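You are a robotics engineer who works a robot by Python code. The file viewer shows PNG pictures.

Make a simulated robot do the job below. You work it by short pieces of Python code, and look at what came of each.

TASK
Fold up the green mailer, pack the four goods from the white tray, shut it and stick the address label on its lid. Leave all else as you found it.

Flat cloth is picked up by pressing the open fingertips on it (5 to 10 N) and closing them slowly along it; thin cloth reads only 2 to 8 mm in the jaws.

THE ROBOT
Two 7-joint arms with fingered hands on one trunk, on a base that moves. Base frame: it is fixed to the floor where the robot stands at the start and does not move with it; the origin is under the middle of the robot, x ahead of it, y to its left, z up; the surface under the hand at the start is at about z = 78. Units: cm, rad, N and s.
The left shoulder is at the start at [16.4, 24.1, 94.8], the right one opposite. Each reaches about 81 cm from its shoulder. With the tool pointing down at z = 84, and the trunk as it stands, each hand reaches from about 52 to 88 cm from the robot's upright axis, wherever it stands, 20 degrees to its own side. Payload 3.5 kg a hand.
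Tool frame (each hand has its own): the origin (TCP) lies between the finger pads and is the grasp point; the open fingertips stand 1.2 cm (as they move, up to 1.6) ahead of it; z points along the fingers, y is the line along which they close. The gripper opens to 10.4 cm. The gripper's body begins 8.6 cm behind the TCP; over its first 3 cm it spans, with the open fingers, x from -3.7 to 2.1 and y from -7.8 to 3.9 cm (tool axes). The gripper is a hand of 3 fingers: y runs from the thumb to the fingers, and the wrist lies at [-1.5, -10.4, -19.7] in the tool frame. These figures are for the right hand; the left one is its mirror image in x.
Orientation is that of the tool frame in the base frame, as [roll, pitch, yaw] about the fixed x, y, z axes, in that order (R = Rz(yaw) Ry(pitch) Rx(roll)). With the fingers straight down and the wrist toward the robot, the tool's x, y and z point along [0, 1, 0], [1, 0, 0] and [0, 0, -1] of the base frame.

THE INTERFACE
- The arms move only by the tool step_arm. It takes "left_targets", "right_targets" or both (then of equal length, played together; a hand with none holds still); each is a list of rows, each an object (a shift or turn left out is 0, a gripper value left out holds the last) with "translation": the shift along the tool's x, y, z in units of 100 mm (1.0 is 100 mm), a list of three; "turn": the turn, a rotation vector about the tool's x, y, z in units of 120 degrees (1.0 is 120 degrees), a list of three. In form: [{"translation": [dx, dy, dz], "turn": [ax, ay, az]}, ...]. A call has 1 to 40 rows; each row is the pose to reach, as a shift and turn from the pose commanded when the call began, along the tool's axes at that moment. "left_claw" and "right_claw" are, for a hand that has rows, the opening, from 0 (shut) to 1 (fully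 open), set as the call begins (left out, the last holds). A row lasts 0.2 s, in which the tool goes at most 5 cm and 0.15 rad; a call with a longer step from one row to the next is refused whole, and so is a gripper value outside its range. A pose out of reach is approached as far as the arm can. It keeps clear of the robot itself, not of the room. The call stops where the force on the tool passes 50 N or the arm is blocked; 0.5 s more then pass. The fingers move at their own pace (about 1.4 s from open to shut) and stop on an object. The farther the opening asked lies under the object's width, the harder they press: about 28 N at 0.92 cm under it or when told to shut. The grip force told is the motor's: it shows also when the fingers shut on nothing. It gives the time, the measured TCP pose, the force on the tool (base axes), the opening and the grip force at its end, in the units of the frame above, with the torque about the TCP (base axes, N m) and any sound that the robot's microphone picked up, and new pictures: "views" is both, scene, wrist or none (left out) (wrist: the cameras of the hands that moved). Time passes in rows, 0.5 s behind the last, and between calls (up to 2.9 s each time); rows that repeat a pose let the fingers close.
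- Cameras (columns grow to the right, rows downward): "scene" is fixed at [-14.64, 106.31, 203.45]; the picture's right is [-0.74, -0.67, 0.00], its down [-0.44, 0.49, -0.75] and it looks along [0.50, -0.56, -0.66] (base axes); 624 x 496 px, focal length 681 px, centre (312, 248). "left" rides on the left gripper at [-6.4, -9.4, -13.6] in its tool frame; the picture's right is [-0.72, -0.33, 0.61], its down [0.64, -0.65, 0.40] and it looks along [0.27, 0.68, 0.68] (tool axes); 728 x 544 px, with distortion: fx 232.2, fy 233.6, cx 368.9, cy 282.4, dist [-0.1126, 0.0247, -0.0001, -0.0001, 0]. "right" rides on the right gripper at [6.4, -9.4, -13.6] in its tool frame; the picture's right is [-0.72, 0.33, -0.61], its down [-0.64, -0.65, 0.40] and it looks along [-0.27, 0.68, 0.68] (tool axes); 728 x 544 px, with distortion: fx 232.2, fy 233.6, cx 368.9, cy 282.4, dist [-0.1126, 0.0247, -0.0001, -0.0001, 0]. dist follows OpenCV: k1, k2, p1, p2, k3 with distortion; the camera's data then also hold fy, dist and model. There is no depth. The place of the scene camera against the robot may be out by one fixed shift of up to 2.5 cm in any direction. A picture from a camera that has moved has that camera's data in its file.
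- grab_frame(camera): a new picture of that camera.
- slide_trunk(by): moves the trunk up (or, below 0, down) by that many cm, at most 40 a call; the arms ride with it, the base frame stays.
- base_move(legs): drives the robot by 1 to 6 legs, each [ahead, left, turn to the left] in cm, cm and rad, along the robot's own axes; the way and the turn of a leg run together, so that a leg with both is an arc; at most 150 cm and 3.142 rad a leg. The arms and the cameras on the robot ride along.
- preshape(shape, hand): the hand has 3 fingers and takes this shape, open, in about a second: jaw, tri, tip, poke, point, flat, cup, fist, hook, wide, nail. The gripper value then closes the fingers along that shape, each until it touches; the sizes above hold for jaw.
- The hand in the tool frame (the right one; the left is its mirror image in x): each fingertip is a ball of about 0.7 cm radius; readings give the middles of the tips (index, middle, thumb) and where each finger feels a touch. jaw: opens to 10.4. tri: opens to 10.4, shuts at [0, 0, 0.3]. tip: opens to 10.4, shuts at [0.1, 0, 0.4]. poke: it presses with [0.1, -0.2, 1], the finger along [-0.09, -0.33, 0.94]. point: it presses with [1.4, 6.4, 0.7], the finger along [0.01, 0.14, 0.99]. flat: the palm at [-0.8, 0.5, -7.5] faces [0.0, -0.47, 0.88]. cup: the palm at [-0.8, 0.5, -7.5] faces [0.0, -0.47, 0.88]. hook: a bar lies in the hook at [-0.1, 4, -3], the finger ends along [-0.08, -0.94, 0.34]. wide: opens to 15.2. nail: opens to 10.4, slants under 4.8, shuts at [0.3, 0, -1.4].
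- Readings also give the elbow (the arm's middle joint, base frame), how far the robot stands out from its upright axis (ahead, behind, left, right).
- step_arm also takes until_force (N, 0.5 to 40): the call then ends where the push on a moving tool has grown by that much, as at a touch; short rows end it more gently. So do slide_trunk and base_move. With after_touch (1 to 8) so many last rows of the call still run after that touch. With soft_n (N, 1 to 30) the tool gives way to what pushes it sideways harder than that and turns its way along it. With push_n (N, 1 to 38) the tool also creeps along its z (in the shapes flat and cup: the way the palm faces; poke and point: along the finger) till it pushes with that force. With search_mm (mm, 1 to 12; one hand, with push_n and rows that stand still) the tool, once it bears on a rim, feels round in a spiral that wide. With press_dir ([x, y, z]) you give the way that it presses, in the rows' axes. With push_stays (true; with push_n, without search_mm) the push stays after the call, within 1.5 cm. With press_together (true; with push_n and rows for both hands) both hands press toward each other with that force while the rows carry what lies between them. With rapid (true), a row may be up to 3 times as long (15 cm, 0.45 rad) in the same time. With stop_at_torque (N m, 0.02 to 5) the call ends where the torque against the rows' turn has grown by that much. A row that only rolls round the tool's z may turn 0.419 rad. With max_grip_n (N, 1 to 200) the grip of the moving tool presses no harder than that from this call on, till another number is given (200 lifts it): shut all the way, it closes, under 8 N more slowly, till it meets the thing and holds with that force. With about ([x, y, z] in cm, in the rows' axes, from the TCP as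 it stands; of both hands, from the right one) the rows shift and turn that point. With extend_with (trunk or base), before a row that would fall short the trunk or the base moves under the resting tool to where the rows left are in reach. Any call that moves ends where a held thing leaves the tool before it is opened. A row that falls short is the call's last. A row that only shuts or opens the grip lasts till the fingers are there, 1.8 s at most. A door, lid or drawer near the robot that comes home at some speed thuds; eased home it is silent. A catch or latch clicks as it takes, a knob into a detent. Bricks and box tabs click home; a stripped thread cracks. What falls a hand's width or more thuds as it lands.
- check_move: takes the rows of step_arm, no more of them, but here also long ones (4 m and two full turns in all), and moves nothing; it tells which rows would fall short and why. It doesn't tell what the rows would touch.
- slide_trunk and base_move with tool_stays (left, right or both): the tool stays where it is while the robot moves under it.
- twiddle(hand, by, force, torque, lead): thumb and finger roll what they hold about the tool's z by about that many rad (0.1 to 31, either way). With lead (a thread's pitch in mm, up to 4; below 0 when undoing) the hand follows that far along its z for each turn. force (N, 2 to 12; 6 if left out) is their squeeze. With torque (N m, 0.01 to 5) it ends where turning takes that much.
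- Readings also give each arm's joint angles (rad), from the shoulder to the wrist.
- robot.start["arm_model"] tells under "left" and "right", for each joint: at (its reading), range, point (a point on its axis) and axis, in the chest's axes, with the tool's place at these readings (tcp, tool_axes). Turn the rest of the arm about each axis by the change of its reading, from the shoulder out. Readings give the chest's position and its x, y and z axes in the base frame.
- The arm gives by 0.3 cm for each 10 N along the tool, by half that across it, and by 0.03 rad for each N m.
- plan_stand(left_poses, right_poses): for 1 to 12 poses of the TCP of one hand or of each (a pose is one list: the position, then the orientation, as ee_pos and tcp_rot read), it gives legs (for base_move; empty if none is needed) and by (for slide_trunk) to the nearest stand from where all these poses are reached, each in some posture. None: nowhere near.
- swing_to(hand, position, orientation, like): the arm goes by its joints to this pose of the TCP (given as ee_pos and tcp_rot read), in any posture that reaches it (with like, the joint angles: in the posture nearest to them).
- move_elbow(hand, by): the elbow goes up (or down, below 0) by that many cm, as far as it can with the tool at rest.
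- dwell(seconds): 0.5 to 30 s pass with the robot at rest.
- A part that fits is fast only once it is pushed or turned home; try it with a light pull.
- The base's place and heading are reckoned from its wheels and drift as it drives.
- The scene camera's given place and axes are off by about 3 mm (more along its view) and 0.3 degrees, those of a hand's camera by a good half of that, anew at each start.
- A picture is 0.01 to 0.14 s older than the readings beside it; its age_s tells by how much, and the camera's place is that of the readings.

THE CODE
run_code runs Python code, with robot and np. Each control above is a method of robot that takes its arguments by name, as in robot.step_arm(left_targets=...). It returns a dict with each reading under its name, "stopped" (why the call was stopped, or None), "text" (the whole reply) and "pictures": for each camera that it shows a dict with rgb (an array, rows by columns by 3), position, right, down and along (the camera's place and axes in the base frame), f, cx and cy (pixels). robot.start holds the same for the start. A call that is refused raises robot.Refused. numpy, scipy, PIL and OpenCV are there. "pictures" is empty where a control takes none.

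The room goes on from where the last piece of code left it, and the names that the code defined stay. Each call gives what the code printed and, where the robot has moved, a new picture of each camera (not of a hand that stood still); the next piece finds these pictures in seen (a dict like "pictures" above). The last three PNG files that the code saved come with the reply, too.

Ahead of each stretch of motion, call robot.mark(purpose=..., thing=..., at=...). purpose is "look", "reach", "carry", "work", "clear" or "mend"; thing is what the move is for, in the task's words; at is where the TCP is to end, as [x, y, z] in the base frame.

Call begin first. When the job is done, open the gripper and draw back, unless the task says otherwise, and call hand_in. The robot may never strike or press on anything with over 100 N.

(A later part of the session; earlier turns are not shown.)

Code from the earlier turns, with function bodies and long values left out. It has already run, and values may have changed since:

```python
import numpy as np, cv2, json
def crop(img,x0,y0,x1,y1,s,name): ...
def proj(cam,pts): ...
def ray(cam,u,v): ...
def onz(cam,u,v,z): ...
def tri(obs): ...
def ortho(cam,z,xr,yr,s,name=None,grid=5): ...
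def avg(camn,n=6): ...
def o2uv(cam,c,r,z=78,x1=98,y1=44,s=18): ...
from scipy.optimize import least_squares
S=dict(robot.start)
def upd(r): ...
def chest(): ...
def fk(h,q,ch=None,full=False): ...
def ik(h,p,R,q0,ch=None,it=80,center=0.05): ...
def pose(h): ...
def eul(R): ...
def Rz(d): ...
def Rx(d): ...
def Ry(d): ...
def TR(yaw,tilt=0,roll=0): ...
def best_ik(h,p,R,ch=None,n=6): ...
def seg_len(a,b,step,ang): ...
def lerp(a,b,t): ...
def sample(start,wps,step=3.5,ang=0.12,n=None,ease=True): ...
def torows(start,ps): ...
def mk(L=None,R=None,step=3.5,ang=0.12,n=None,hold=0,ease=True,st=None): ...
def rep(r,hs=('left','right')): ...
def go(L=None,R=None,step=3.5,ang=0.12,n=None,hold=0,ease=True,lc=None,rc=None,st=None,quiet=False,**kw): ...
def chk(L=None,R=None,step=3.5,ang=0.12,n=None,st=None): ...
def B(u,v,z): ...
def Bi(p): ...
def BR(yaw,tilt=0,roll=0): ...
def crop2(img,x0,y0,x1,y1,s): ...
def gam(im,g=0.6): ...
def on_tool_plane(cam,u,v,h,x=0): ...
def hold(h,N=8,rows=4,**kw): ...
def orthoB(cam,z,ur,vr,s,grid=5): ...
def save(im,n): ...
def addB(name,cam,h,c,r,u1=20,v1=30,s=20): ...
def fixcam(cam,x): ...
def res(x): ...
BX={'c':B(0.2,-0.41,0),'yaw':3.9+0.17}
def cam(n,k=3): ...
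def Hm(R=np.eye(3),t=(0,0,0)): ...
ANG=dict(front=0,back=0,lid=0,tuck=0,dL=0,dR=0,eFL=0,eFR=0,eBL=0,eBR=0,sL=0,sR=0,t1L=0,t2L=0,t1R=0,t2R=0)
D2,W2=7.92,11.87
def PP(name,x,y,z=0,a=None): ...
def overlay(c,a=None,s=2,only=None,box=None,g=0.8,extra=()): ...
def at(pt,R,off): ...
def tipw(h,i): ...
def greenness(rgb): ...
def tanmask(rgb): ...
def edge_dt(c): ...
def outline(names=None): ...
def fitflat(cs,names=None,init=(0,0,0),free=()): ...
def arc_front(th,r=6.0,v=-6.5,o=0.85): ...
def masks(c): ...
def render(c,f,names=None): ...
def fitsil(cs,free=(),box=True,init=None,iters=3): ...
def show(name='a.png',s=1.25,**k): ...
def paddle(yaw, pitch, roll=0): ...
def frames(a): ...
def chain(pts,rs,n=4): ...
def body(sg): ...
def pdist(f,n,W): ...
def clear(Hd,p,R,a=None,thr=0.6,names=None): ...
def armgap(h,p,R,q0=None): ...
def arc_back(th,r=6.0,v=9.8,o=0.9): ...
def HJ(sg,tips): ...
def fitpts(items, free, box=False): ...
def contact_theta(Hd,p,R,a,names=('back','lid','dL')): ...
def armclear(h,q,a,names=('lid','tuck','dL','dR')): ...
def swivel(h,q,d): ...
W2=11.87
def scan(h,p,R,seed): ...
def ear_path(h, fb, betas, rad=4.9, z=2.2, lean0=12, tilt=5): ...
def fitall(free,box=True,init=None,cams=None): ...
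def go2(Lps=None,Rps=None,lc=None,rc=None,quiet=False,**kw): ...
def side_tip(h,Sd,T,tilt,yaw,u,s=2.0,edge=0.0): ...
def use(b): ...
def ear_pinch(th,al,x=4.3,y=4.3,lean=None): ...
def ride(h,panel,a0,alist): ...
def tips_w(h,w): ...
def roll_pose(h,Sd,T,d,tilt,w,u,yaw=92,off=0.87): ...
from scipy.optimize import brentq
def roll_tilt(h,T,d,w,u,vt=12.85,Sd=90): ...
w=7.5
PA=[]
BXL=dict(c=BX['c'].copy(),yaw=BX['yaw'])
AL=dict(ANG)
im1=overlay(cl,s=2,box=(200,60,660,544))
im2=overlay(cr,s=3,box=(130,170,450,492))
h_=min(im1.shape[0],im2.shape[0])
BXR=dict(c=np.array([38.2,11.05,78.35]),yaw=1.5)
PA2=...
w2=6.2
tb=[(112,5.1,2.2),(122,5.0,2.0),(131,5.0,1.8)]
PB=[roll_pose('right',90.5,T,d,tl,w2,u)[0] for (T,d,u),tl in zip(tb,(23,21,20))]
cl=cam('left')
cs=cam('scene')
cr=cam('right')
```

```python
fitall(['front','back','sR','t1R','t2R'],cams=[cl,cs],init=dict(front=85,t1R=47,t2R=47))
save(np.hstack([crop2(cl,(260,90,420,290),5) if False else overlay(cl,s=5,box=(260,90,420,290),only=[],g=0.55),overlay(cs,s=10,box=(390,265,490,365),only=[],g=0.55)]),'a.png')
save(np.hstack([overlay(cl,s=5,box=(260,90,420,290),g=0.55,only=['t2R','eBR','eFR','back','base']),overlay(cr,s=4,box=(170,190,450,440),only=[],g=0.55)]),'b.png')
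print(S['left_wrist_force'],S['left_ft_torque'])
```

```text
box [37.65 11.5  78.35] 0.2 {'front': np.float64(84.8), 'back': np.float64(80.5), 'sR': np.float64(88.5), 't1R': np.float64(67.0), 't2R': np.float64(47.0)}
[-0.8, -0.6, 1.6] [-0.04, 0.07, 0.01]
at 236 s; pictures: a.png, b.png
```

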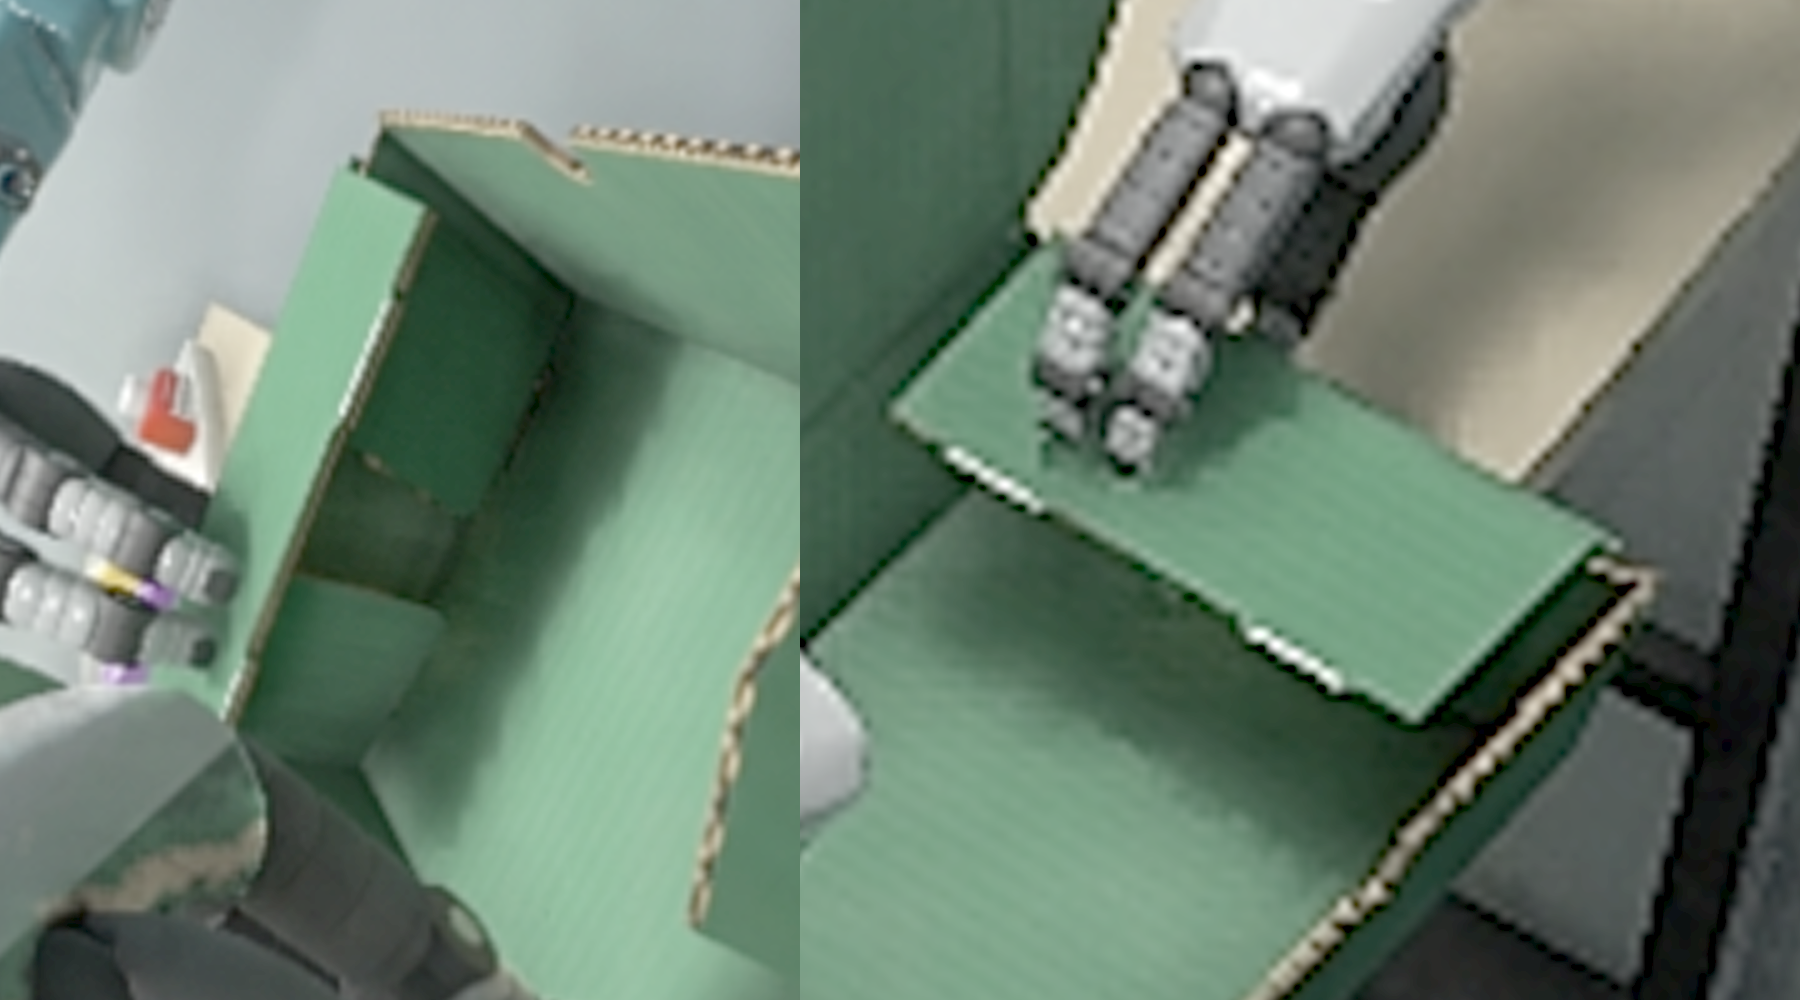

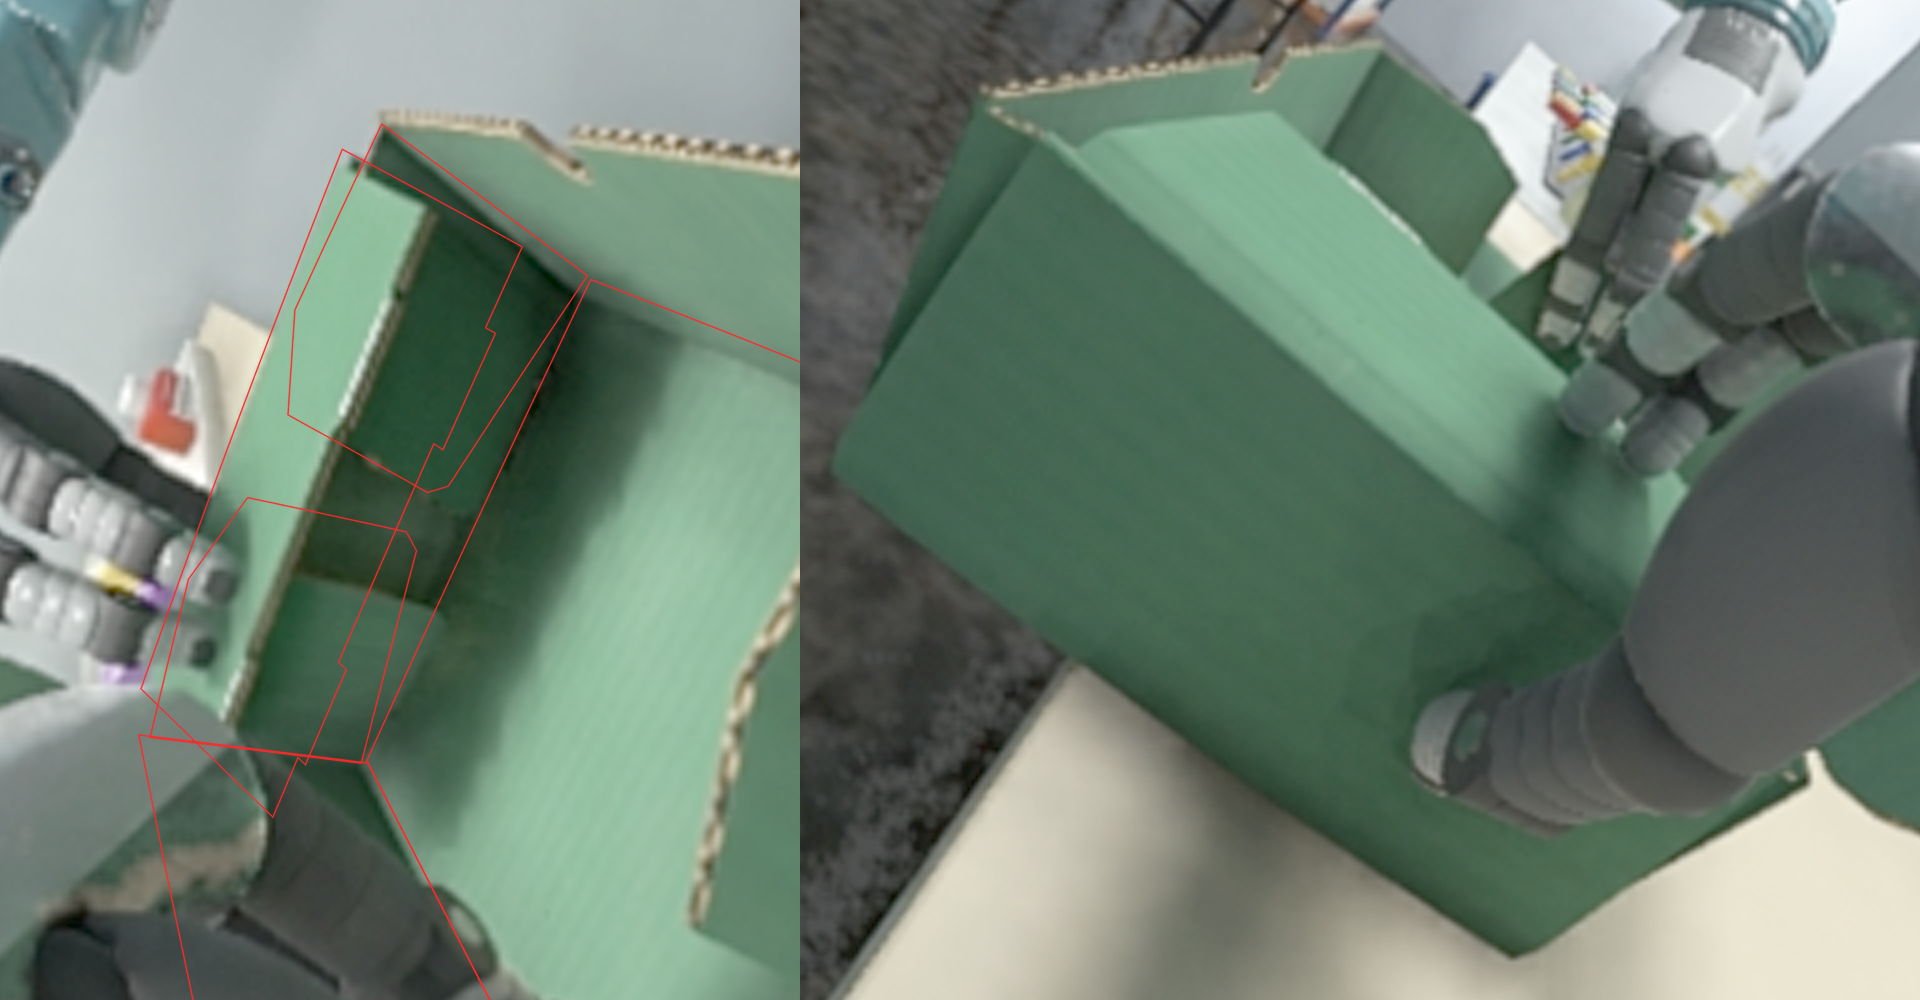

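```python
save(np.hstack([overlay(cl,s=7,box=(280,170,390,300),only=[],g=0.5),overlay(cl,s=5,box=(290,300,490,482),only=[],g=0.6)]),'a.png')
save(overlay(cr,s=5,box=(320,180,700,440),only=[],g=0.55),'b.png')
```

```text
at 236 s; pictures: a.png, b.png
```

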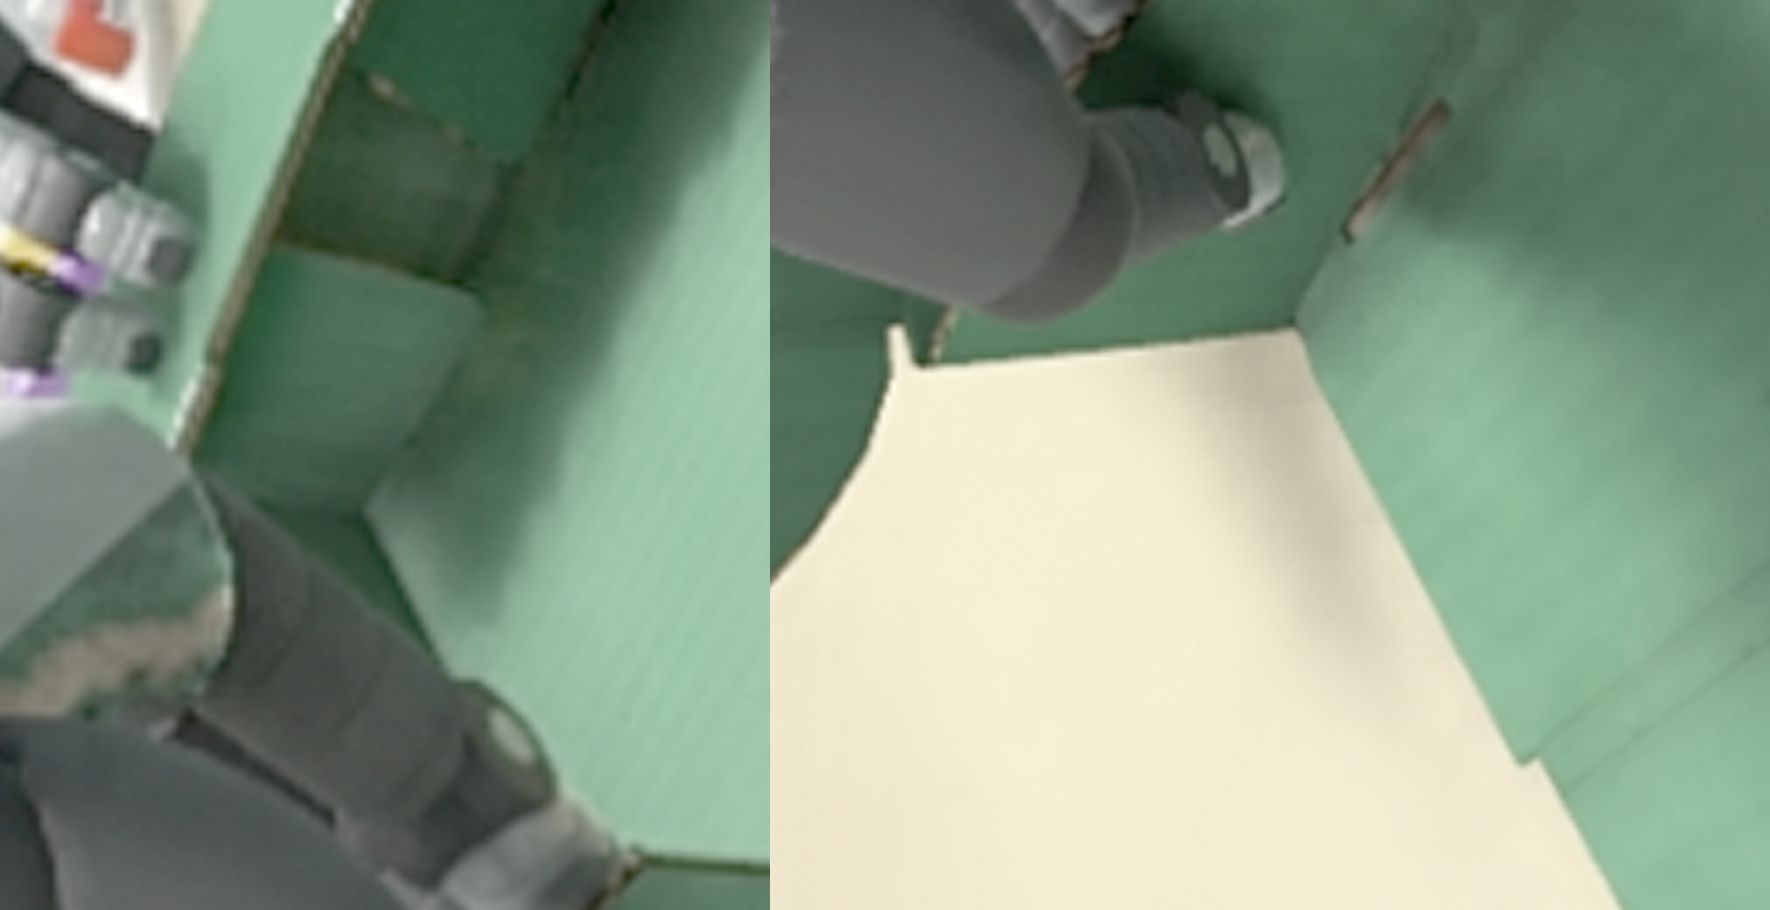

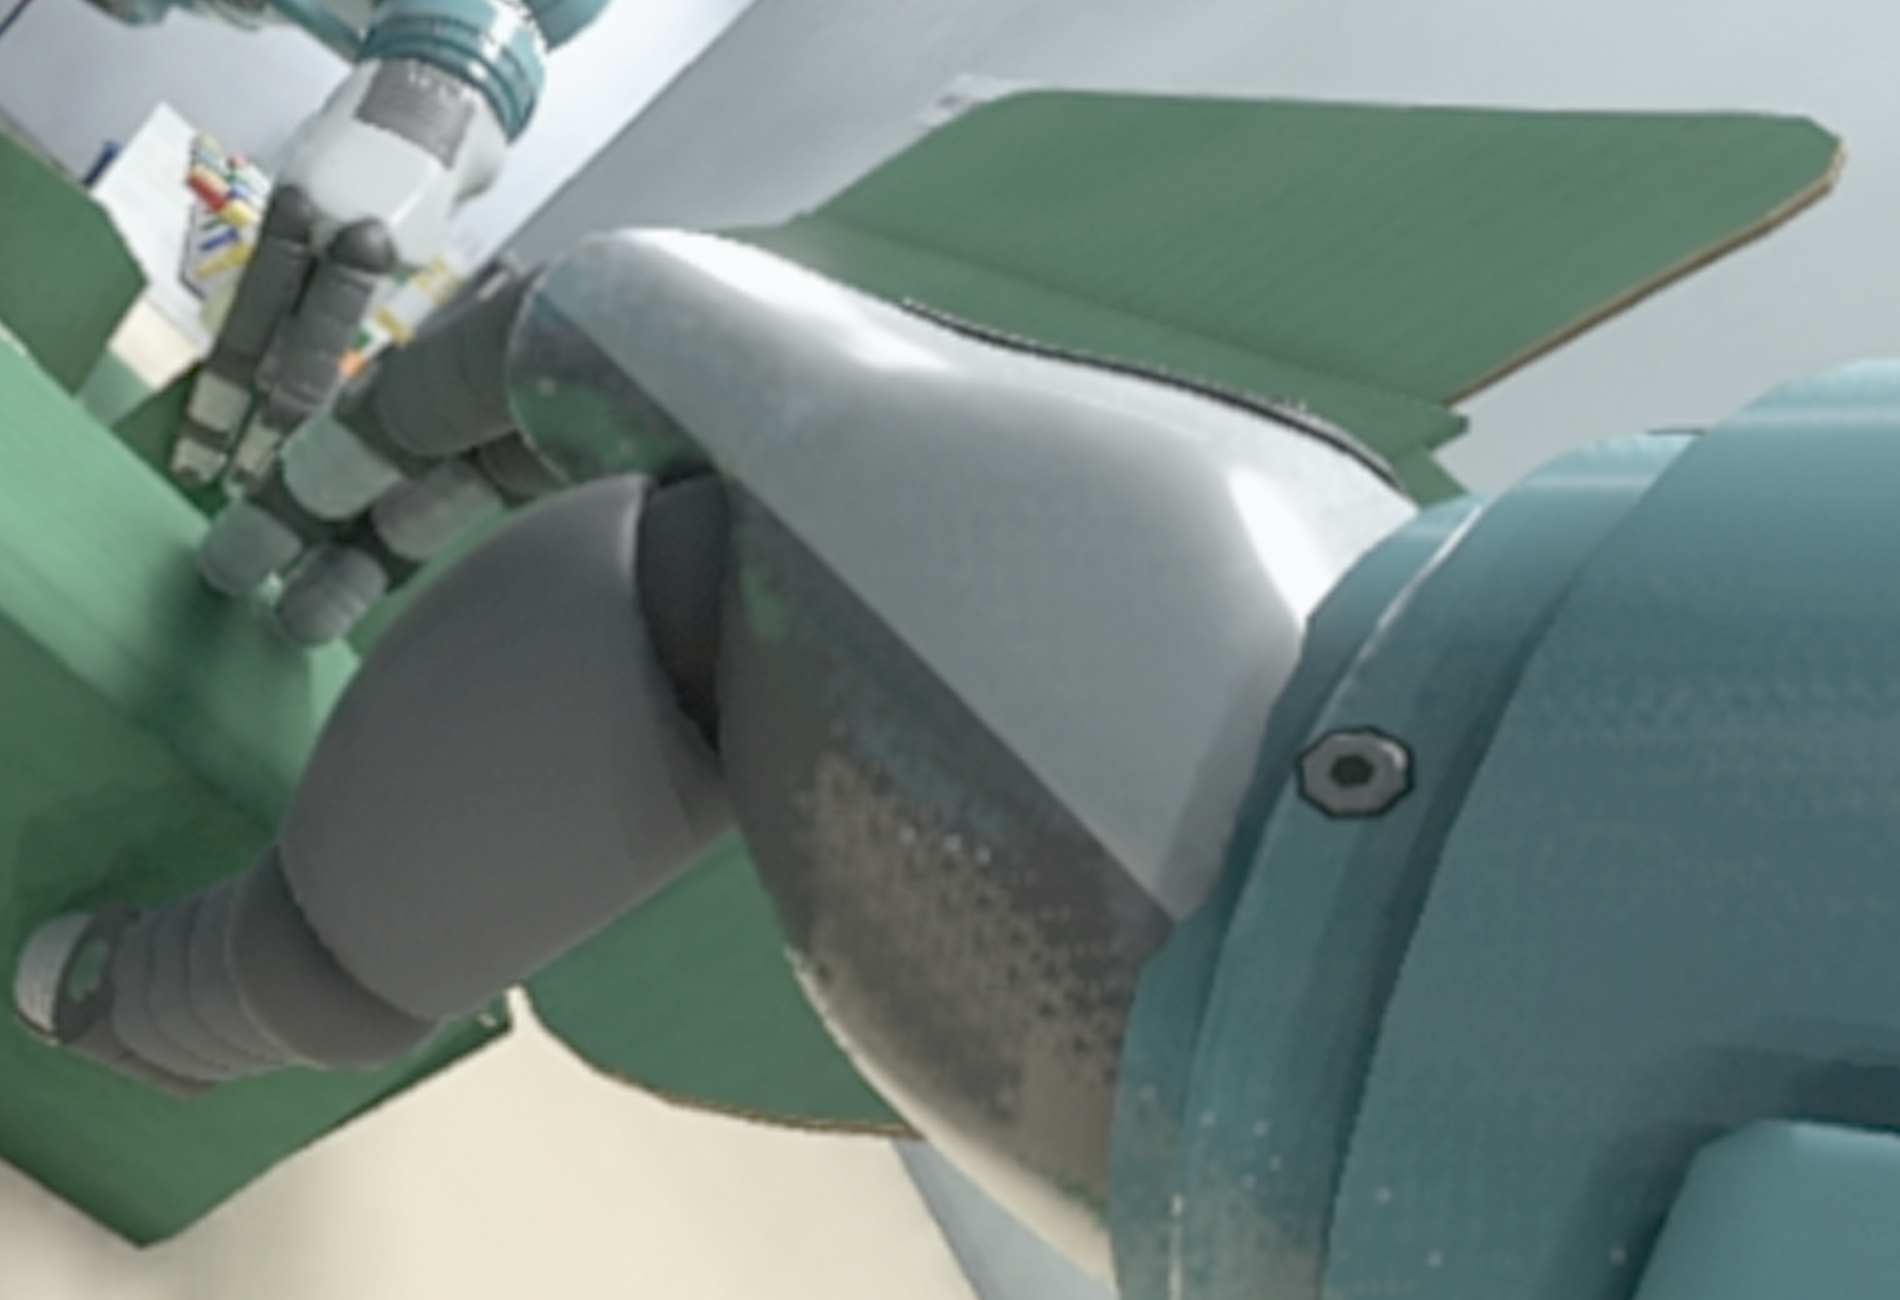

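```python
it=[(cl,'base',(D2,-11.6),(280+362/7,170+512/7)),(cl,'base',(-D2,-11.6),(375,149.4)),(cl,'base',(D2,W2),(290+(1297-770)/5,300+330/5)),
(cl,'sL',(7.4,-8),(290+(1522-770)/5,300+767/5)),(cl,'sL',(7.4,8),(200+905/2,60+425/2)),
(cl,'back',(7.33,11.7),(290+(920-770)/5,300+367/5)),(cl,'lid',(0,10.9),(290+(897-770)/5,300+325/5)),
(cl,'eBR',(7.58,0.7),(280+474/7,170+295/7)),(cl,'eBR',(7.58,3.5),(280+275/7,170+240/7)),(cl,'eFR',(7.58,-0.7),(280+500/7,170+160/7)),
(cl,'front',(7.25,11.7),(260+383/5,90+122/5)),(cl,'front',(7.25,-11.7),(200+522/2,60+136/2)),
(cl,'t2R',(7.25,-7.3),(260+432/5,90+207/5)),(cl,'t2R',(0,-7.6),(260+345/5,90+172/5)),
(cs,'t2R',(7.25,-7.3),(390+(1420-800)/10,265+720/10)),(cs,'t2R',(7.25,7.3),(390+(893-800)/10,265+410/10)),(cs,'t2R',(0,-7.6),(390+(1610-800)/10,265+540/10))]
it=[i for i in it if not(i[1]=='eBR' and i[2][1]==3.5)]
ANG.update(t1R=47,t2R=47)
fitpts(it,['back','front','eBR','eFR','sR','t2R'],box=True)
for c,n,xy,uv in it: print(n,xy,(proj(c,PP(n,*xy))-uv).round(1))
save(np.hstack([overlay(cl,s=5,box=(260,90,420,290),g=0.55,only=['t2R','eBR','eFR','back','base']),overlay(cr,s=4,box=(170,190,450,440),g=0.55,only=['t2R','sR','t1R','eBR'])]),'b.png')
```

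```text
{'back': np.float64(84.4), 'front': np.float64(81.0), 'eBR': np.float64(115.9), 'eFR': np.float64(111.3), 'sR': np.float64(88.7), 't2R': np.float64(49.9)} {'c': array([37.92, 11.66, 78.35]), 'yaw': np.float64(0.5385754476327749)} rms 1.4
base (7.92, -11.6) [1.  1.6]
base (-7.92, -11.6) [ 2.6 -1.2]
base (7.92, 11.87) [0.7 1.5]
sL (7.4, -8) [-0.4 -0.8]
sL (7.4, 8) [-0.3 -0.7]
back (7.33, 11.7) [-1.8  0.2]
lid (0, 10.9) [ 0.6 -0.1]
eBR (7.58, 0.7) [ 0.8 -0.1]
eFR (7.58, -0.7) [0.1 1.6]
front (7.25, 11.7) [-1.6 -2.1]
front (7.25, -11.7) [0.1 0.2]
t2R (7.25, -7.3) [-0.3  0.3]
t2R (0, -7.6) [-3.4 -3. ]
t2R (7.25, -7.3) [-1.5  0. ]
t2R (7.25, 7.3) [-1.   0.3]
t2R (0, -7.6) [-2.1 -1.1]
at 236 s; pictures: b.png
```

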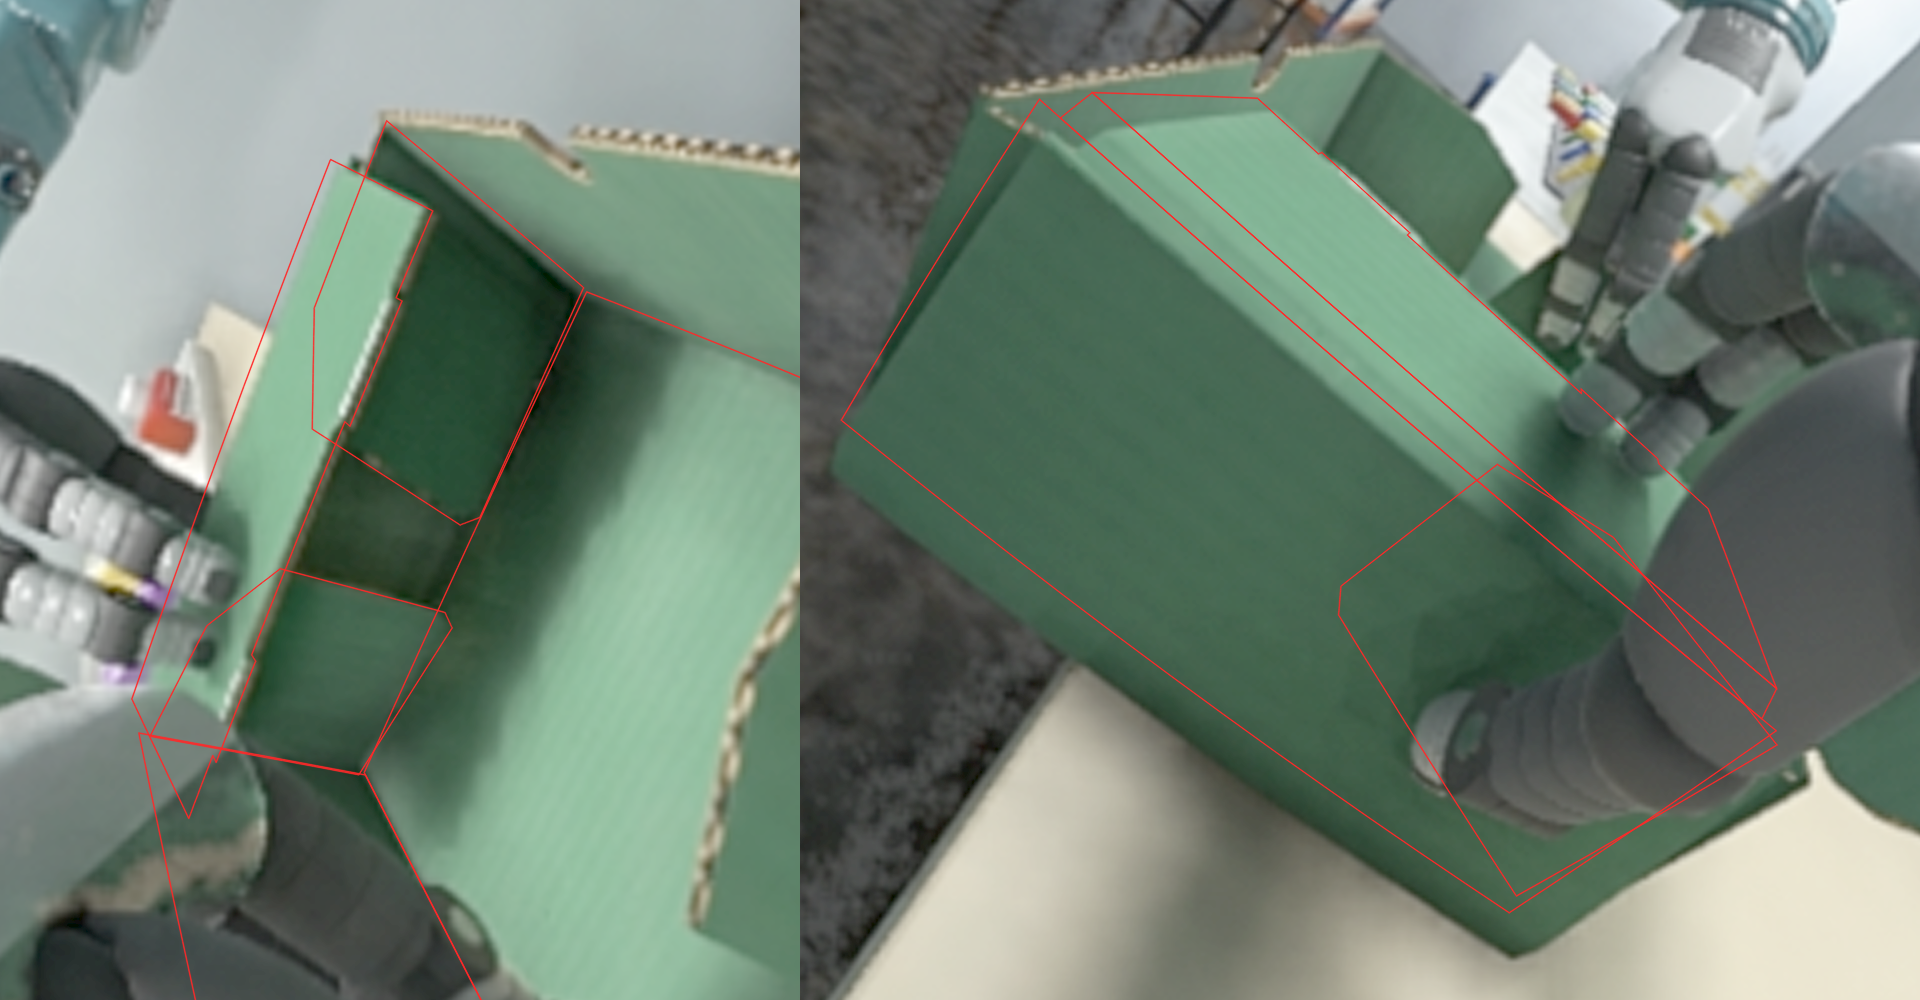

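```python
BXL=dict(c=BX['c'].copy(),yaw=BX['yaw'])
p,R=pose('right');d_=Rz(BXL['yaw'])
tg=(p+d_@np.array([0,-0.7,1.3]),R)
robot.mark(purpose='mend',thing='right ears under the inner wall',at=list(map(float,tg[0])))
r=go2(Rps=[(p+d_@np.array([0,-0.4,0.4]),R),(p+d_@np.array([0,-0.65,0.9]),R),tg])
cl=cam('left');cs=cam('scene');cr=cam('right')
save(np.hstack([overlay(cl,s=5,box=(240,90,420,290),g=0.55,only=[]),overlay(cr,s=4,box=(170,190,450,440),g=0.55,only=[])]),'b.png')
```

```text
t 236.7 stopped: None
  right [40.64, 0.8, 85.77] rot [2.661, -0.003, -3.08] F [-0.8, 0.6, 2.5] T [0.07, -0.04, 0.06] op 5.92 grip 0.0 elb [25.03, -38.03, 93.0]
     tips [[0.65, 3.66, 0.31], [-1.0, 3.54, 0.36], [-0.01, -3.86, 0.35]] q [1.831, 0.883, -1.272, 1.864, -0.822, 0.925, 2.267]
   left_touch : [[-0.79, 0.15, 0.38], [1.14, -0.07, 0.39], [-0.13, -0.19, 0.34]]
   right_touch : [None, [-1.22, 3.41, 1.25], None]
   right joints allow a turn about the tool's z of : [0.524, -5.585]
at 237 s; pictures: scene, right
```

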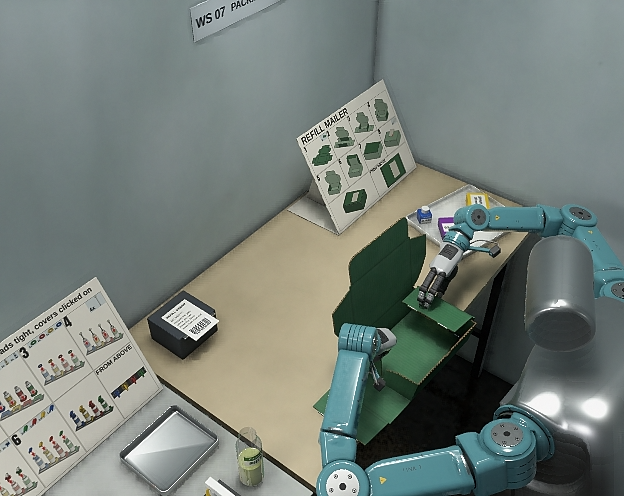

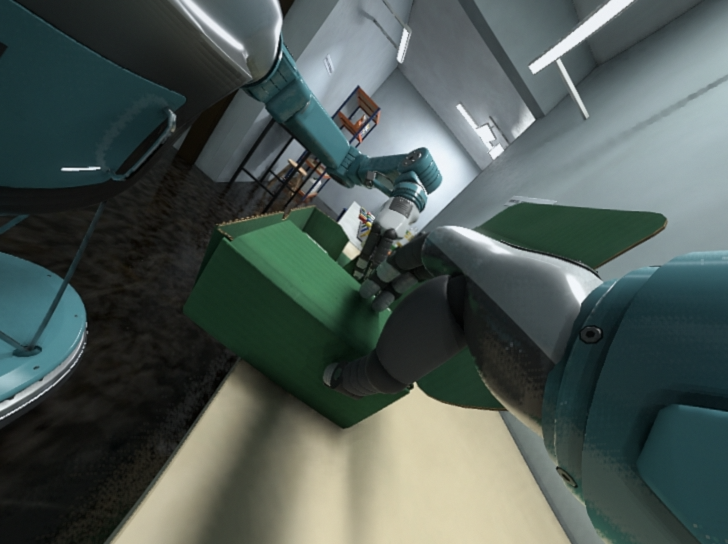

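```python
save(np.hstack([overlay(cl,s=5,box=(240,90,420,290),g=0.55,only=[]),overlay(cl,s=5,box=(240,90,420,290),g=0.55,only=['eBR','eFR'],a=dict(eBR=88,eFR=88))]),'c.png')
```

```text
at 237 s; pictures: c.png
```

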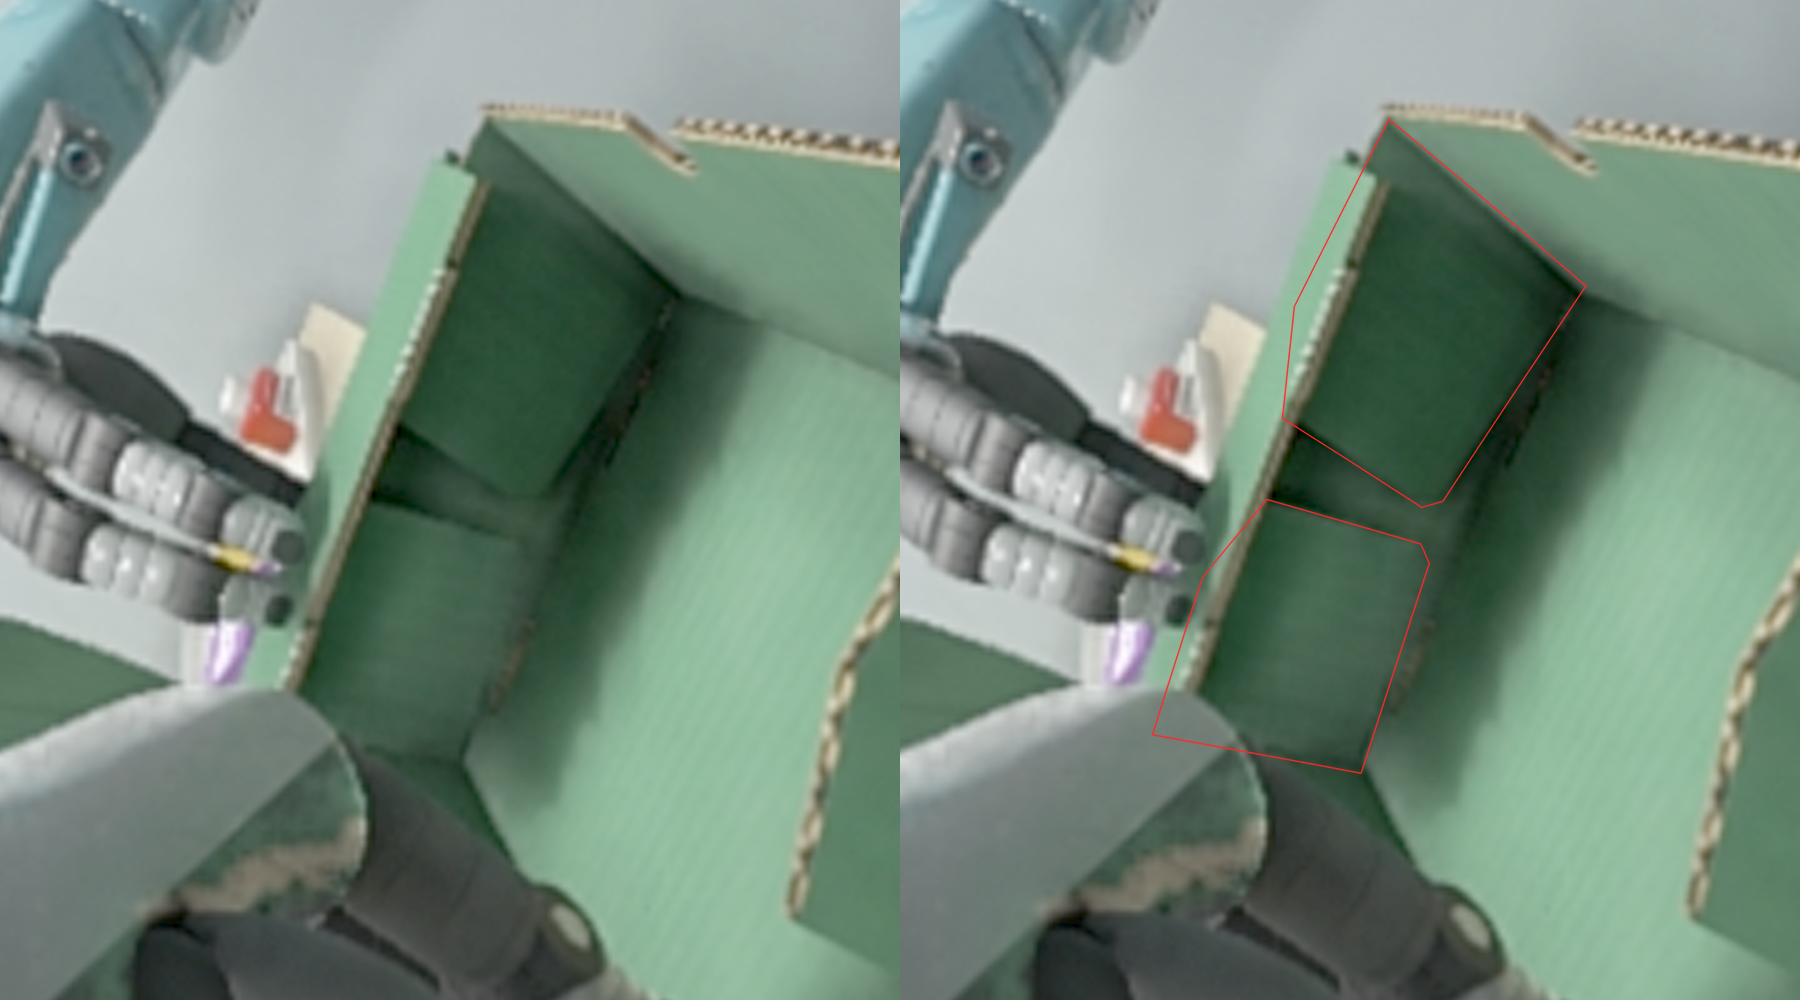

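```python
save(overlay(cr,s=5,box=(170,190,450,440),g=0.5,only=[]),'c.png')
```

```text
at 237 s; pictures: c.png
```

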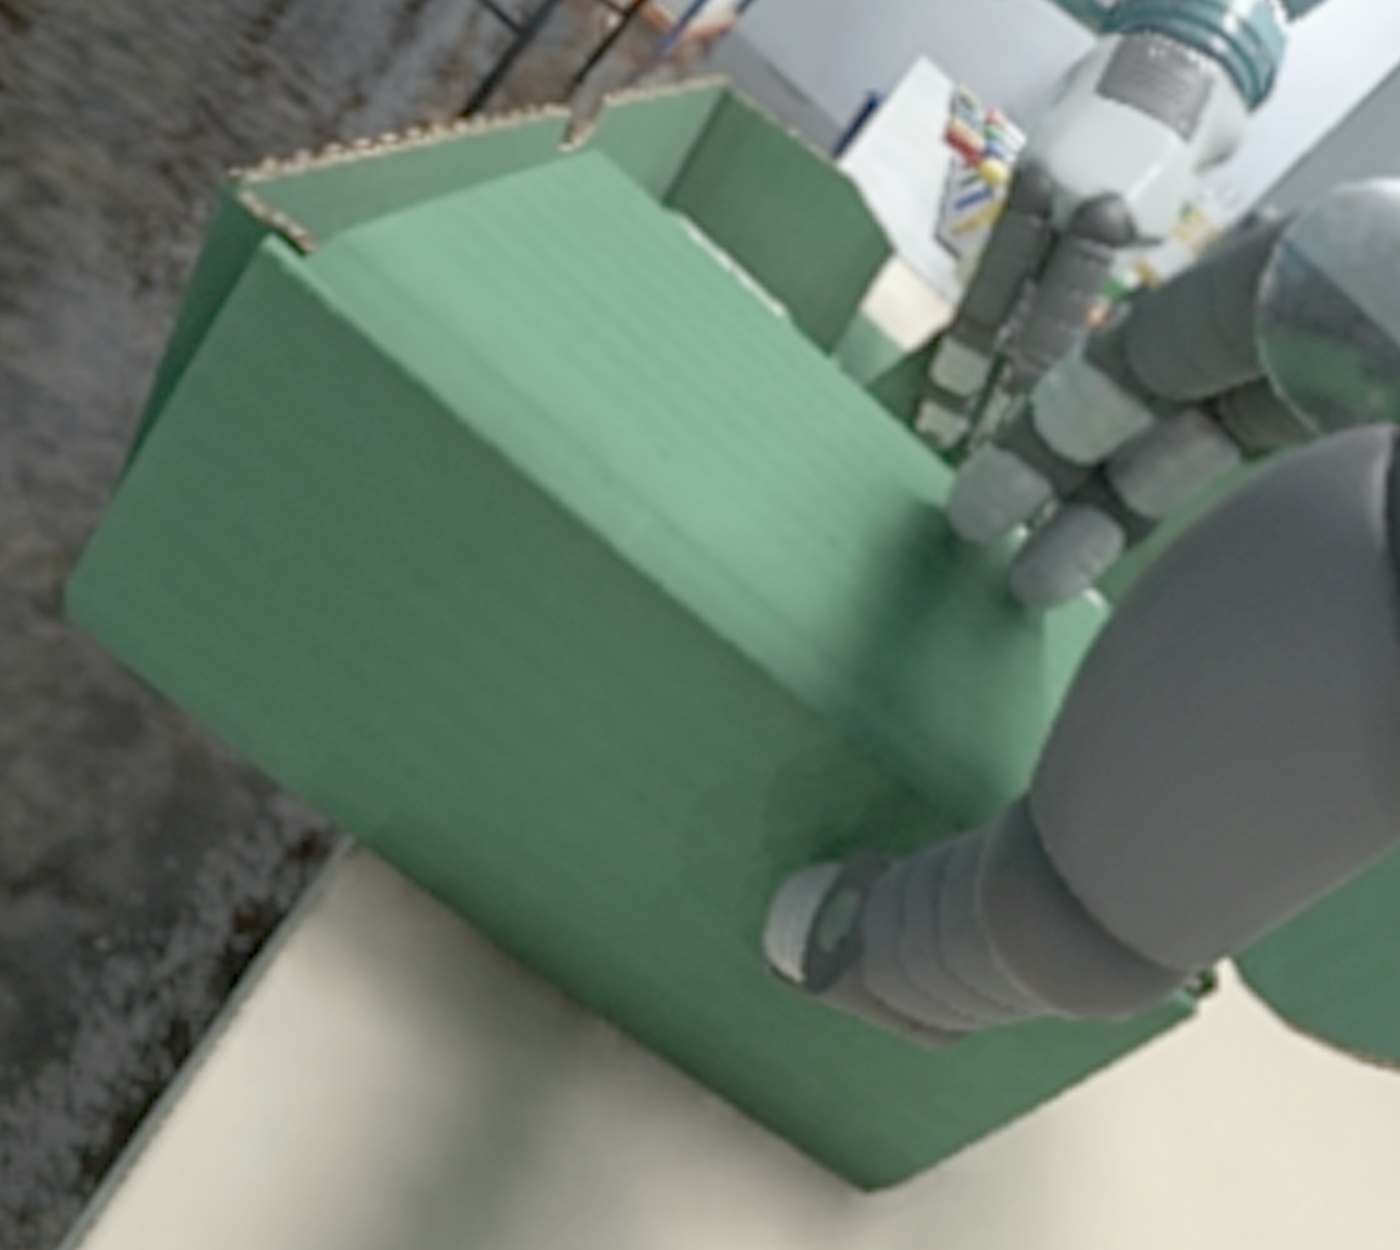

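```python
def fit6(items,free,dz=True):
    # items: (cam,panel,(x,y,z),(u,v)); fits box x,y,(z),yaw and free angles
    B0=dict(c=BX['c'].copy(),yaw=BX['yaw']);x0=np.r_[[ANG[k] for k in free],0,0,0,0]
    def res(x):
        BX['c']=B0['c']+[x[-4],x[-3],x[-2]*dz];BX['yaw']=B0['yaw']+x[-1]
        a=dict(zip(free,x));return np.concatenate([proj(c,PP(n,*xy,a=a))-np.array(uv) for c,n,xy,uv in items]+[[x[-2]*2]])
    s=least_squares(res,x0);res(s.x);ANG.update(dict(zip(free,s.x)));print({k:round(ANG[k],1) for k in free},BX['c'].round(2),round(BX['yaw'],1),'rms',np.sqrt(np.mean(s.fun**2)).round(1))
    return s
px=lambda x,y:(170+x/5,190+y/5)
it=[(cr,'sR',(-0.1,-8,-.12),px(65,605)),(cr,'sR',(-0.1,8,-.12),px(872,1192)),(cr,'sR',(7.4,-8,-.12),px(267,243)),(cr,'sR',(7.4,8,-.12),px(1198,1010)),
(cr,'t2R',(7.25,-7.3,-.12),px(598,148)),(cr,'t2R',(0,-7.6,-.12),px(345,228)),(cr,'front',(7.25,11.7,-.1),px(232,178)),(cr,'front',(7.25,-11.7,0),px(727,80))]
ANG.update(t1R=45,t2R=45)
s=fit6(it,['sR','t1R','t2R','front']);print(s.fun.round(1))
print([Bi(tipw('right',i)).round(2) for i in range(3)])
f=frames(ANG);print([ (np.linalg.inv(f['t2R'])@np.r_[tipw('right',i),1])[:3].round(2) for i in range(2)],(np.linalg.inv(f['sR'])@np.r_[tipw('right',2),1])[:3].round(2))
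```

```text
{'sR': np.float64(84.6), 't1R': np.float64(62.7), 't2R': np.float64(29.2), 'front': np.float64(80.7)} [38.31 11.06 78.23] 0.3 rms 0.3
[-0.3  0.3 -0.5 -0.   0.2  0.1 -0.2  0.2  0.3  0.2 -0.  -0.1  0.4 -0.4  0.1 -0.8 -0.2]
[array([ 1.44, -6.93,  8.96]), array([ 3.09, -6.92,  8.85]), array([  2.46, -13.53,   5.44])]
[array([ 5.18,  1.44, -1.03]), array([ 5.18,  3.09, -0.92])] [ 5.67  2.46 -1.13]
at 237 s; pictures: none, as the robot has not moved
```

```python
BXR=dict(c=BX['c'].copy(),yaw=BX['yaw'])
def pinch_pose(h,Sd,T,d,w,u,tmax=34,yaw=92,t1=None):
    sd='L' if h=='left' else 'R';sg=1 if h=='left' else -1
    t1=min(T*0.68,63+(T-92)*0.31) if t1 is None else t1
    a={'s'+sd:Sd,'t1'+sd:t1,'t2'+sd:T-t1};E=PP('t2'+sd,d,-u*sg,-0.92,a);Fi=np.linalg.inv(frames({**ANG,**a})['s'+sd])
    def ps(tl): return at(E,BR(-sg*yaw,tl),[0.25*sg,w/2,0.37])
    def f(tl):
        p,R=ps(tl);return (Fi@np.r_[p+R@np.array(tips_w(h,w)[2]),1])[2]+0.9
    tl=tmax if f(tmax)<0 else (0 if f(0)>0 else brentq(f,0,tmax))
    p,R=ps(tl);print('S',Sd,'T',T,'w',w,'tilt %.0f'%tl,'gap %.2f'%-f(tl),'th',Bi(p+R@np.array(tips_w(h,w)[2])).round(1),'fi',Bi(E).round(1),clear(HJ(-sg,tips_w(h,w)),p,R,a,thr=-0.15))
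    return p,R
PB=[pinch_pose('right',86,T,d,6.9,2.2,tmax=tm) for T,d,tm in[(102,5.1,27),(112,5.0,25),(122,4.9,23)]]
PC=[pinch_pose('right',86.5,T,d,5.5,2.0,tmax=tm) for T,d,tm in[(131,4.9,20),(139,4.9,17)]]
PD=[pinch_pose('right',87.5,T,d,4.2,1.8,tmax=tm) for T,d,tm in[(149,4.9,13),(156,4.9,10)]]
PE=[pinch_pose('right',89,T,d,2.5,1.6,tmax=tm) for T,d,tm in[(168,5.0,6),(179,5.1,3)]]
```

```text
S 86 T 102 w 6.9 tilt 22 gap 0.00 th [  2.2 -13.1   5.3] fi [ 2.2 -6.7  7.8] {}
S 86 T 112 w 6.9 tilt 25 gap 0.07 th [  2.2 -13.1   4.1] fi [ 2.2 -6.8  6.9] {}
S 86 T 122 w 6.9 tilt 23 gap 0.47 th [  2.2 -13.5   3.4] fi [ 2.2 -7.   6. ] {}
S 86.5 T 131 w 5.5 tilt 0 gap -0.27 th [  1.9 -12.8   5.4] fi [ 2.  -7.3  5.2] {'thumb/sR': -0.2}
S 86.5 T 139 w 5.5 tilt 17 gap 0.01 th [  1.9 -13.    3.1] fi [ 2.  -7.6  4.6] {}
S 87.5 T 149 w 4.2 tilt 0 gap -0.59 th [  1.7 -12.4   4. ] fi [ 1.8 -8.1  3.9] {'index/eBR': -0.4, 'thumb/sR': -0.6}
S 87.5 T 156 w 4.2 tilt 0 gap -0.11 th [  1.7 -12.8   3.6] fi [ 1.8 -8.6  3.4] {'index/eBR': -0.3, 'middle/eBR': -0.5}
S 89 T 168 w 2.5 tilt 0 gap -0.91 th [  1.4 -11.9   2.8] fi [ 1.6 -9.3  2.7] {'middle/eBR': -0.7, 'thumb/sR': -0.9}
S 89 T 179 w 2.5 tilt 3 gap 0.02 th [  1.4 -12.8   2.2] fi [  1.6 -10.3   2.3] {'middle/eBR': -0.9}
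at 237 s; pictures: none, as the robot has not moved
```

```python
ANG.update(eBR=88,eFR=88)
cw=lambda w:(w-1.4)/10.4
PB[0]=pinch_pose('right',86,102,5.1,7.1,2.2,tmax=26)
robot.mark(purpose='work',thing='right inner wall of the green mailer',at=list(map(float,PD[-1][0])))
r=go2(Rps=PB,rc=cw(6.85))
ok=np.linalg.norm(r['right_wrist_force'])<9
if ok:
    r=go2(Rps=[lerp(pose('right'),PC[-1],0.6),PC[-1]],rc=cw(5.5));ok=np.linalg.norm(r['right_wrist_force'])<9
if ok:
    PDl=pinch_pose('right',87,156,4.9,4.35,1.8,tmax=9)
    r=go2(Rps=[lerp(pose('right'),PDl,0.6),PDl],rc=cw(4.35))
cl=cam('left');cs=cam('scene');cr=cam('right')
save(np.hstack([overlay(cl,s=5,box=(240,90,420,290),g=0.55,only=[]),overlay(cr,s=4,box=(170,190,450,440),g=0.55,only=[])]),'b.png')
```

```text
S 86 T 102 w 7.1 tilt 26 gap 0.02 th [  2.2 -13.1   4.8] fi [ 2.2 -6.7  7.8] {}
t 238.0 stopped: None
  right [40.55, 0.9, 83.42] rot [2.737, 0.006, -3.105] F [0.2, 0.6, 3.1] T [0.11, 0.0, -0.01] op 5.81 grip 0.0 elb [25.2, -38.03, 93.32]
     tips [[0.62, 3.61, 0.34], [-1.11, 3.66, 0.35], [0.05, -3.57, 0.44]] q [1.848, 0.885, -1.33, 1.902, -0.918, 0.895, 2.328]
   left_touch : [[-0.84, 0.19, 0.42], [1.07, -0.09, 0.36], [-0.1, -0.17, 0.27]]
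   right_touch : [[0.73, 3.21, 0.82], [-1.0, 3.18, 0.9], None]
   right joints allow a turn about the tool's z of : [0.349, -5.585]
t 238.9 stopped: None
  right [40.22, 0.67, 82.25] rot [2.846, 0.0, -3.1] F [0.2, 0.1, 2.6] T [0.07, 0.0, -0.01] op 4.92 grip 4.5 elb [25.83, -37.36, 93.98]
     tips [[0.68, 3.4, 0.46], [-1.07, 3.36, 0.31], [-0.03, -2.58, 0.2]] q [1.908, 0.85, -1.388, 1.901, -0.998, 0.939, 2.412]
   left_touch : [[-0.82, 0.19, 0.46], [1.11, -0.13, 0.41], [-0.09, -0.22, 0.33]]
   right_touch : [[0.61, 2.92, 0.68], [-1.09, 2.83, 0.76], None]
   right joints allow a turn about the tool's z of : [0.349, -5.76]
S 87 T 156 w 4.35 tilt 9 gap 0.04 th [  1.7 -13.    2.9] fi [ 1.8 -8.6  3.5] {}
t 240.1 stopped: None
  right [40.0, 0.25, 81.67] rot [2.983, -0.001, -3.102] F [0.0, -0.5, 1.6] T [0.0, -0.02, 0.0] op 3.72 grip 9.3 elb [26.77, -36.15, 95.61]
     tips [[0.68, 2.65, 0.36], [-1.11, 2.64, 0.31], [-0.03, -1.97, 0.2]] q [1.991, 0.808, -1.443, 1.908, -1.084, 1.009, 2.524]
   left_touch : [[-0.83, 0.08, 0.51], [1.15, -0.05, 0.28], [-0.12, -0.24, 0.31]]
   right_touch : [[0.57, 2.16, 0.67], [-1.06, 2.09, 0.61], [0.0, -1.36, 0.3]]
   right joints allow a turn about the tool's z of : [0.349, -5.76]
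at 241 s; pictures: scene, right
```

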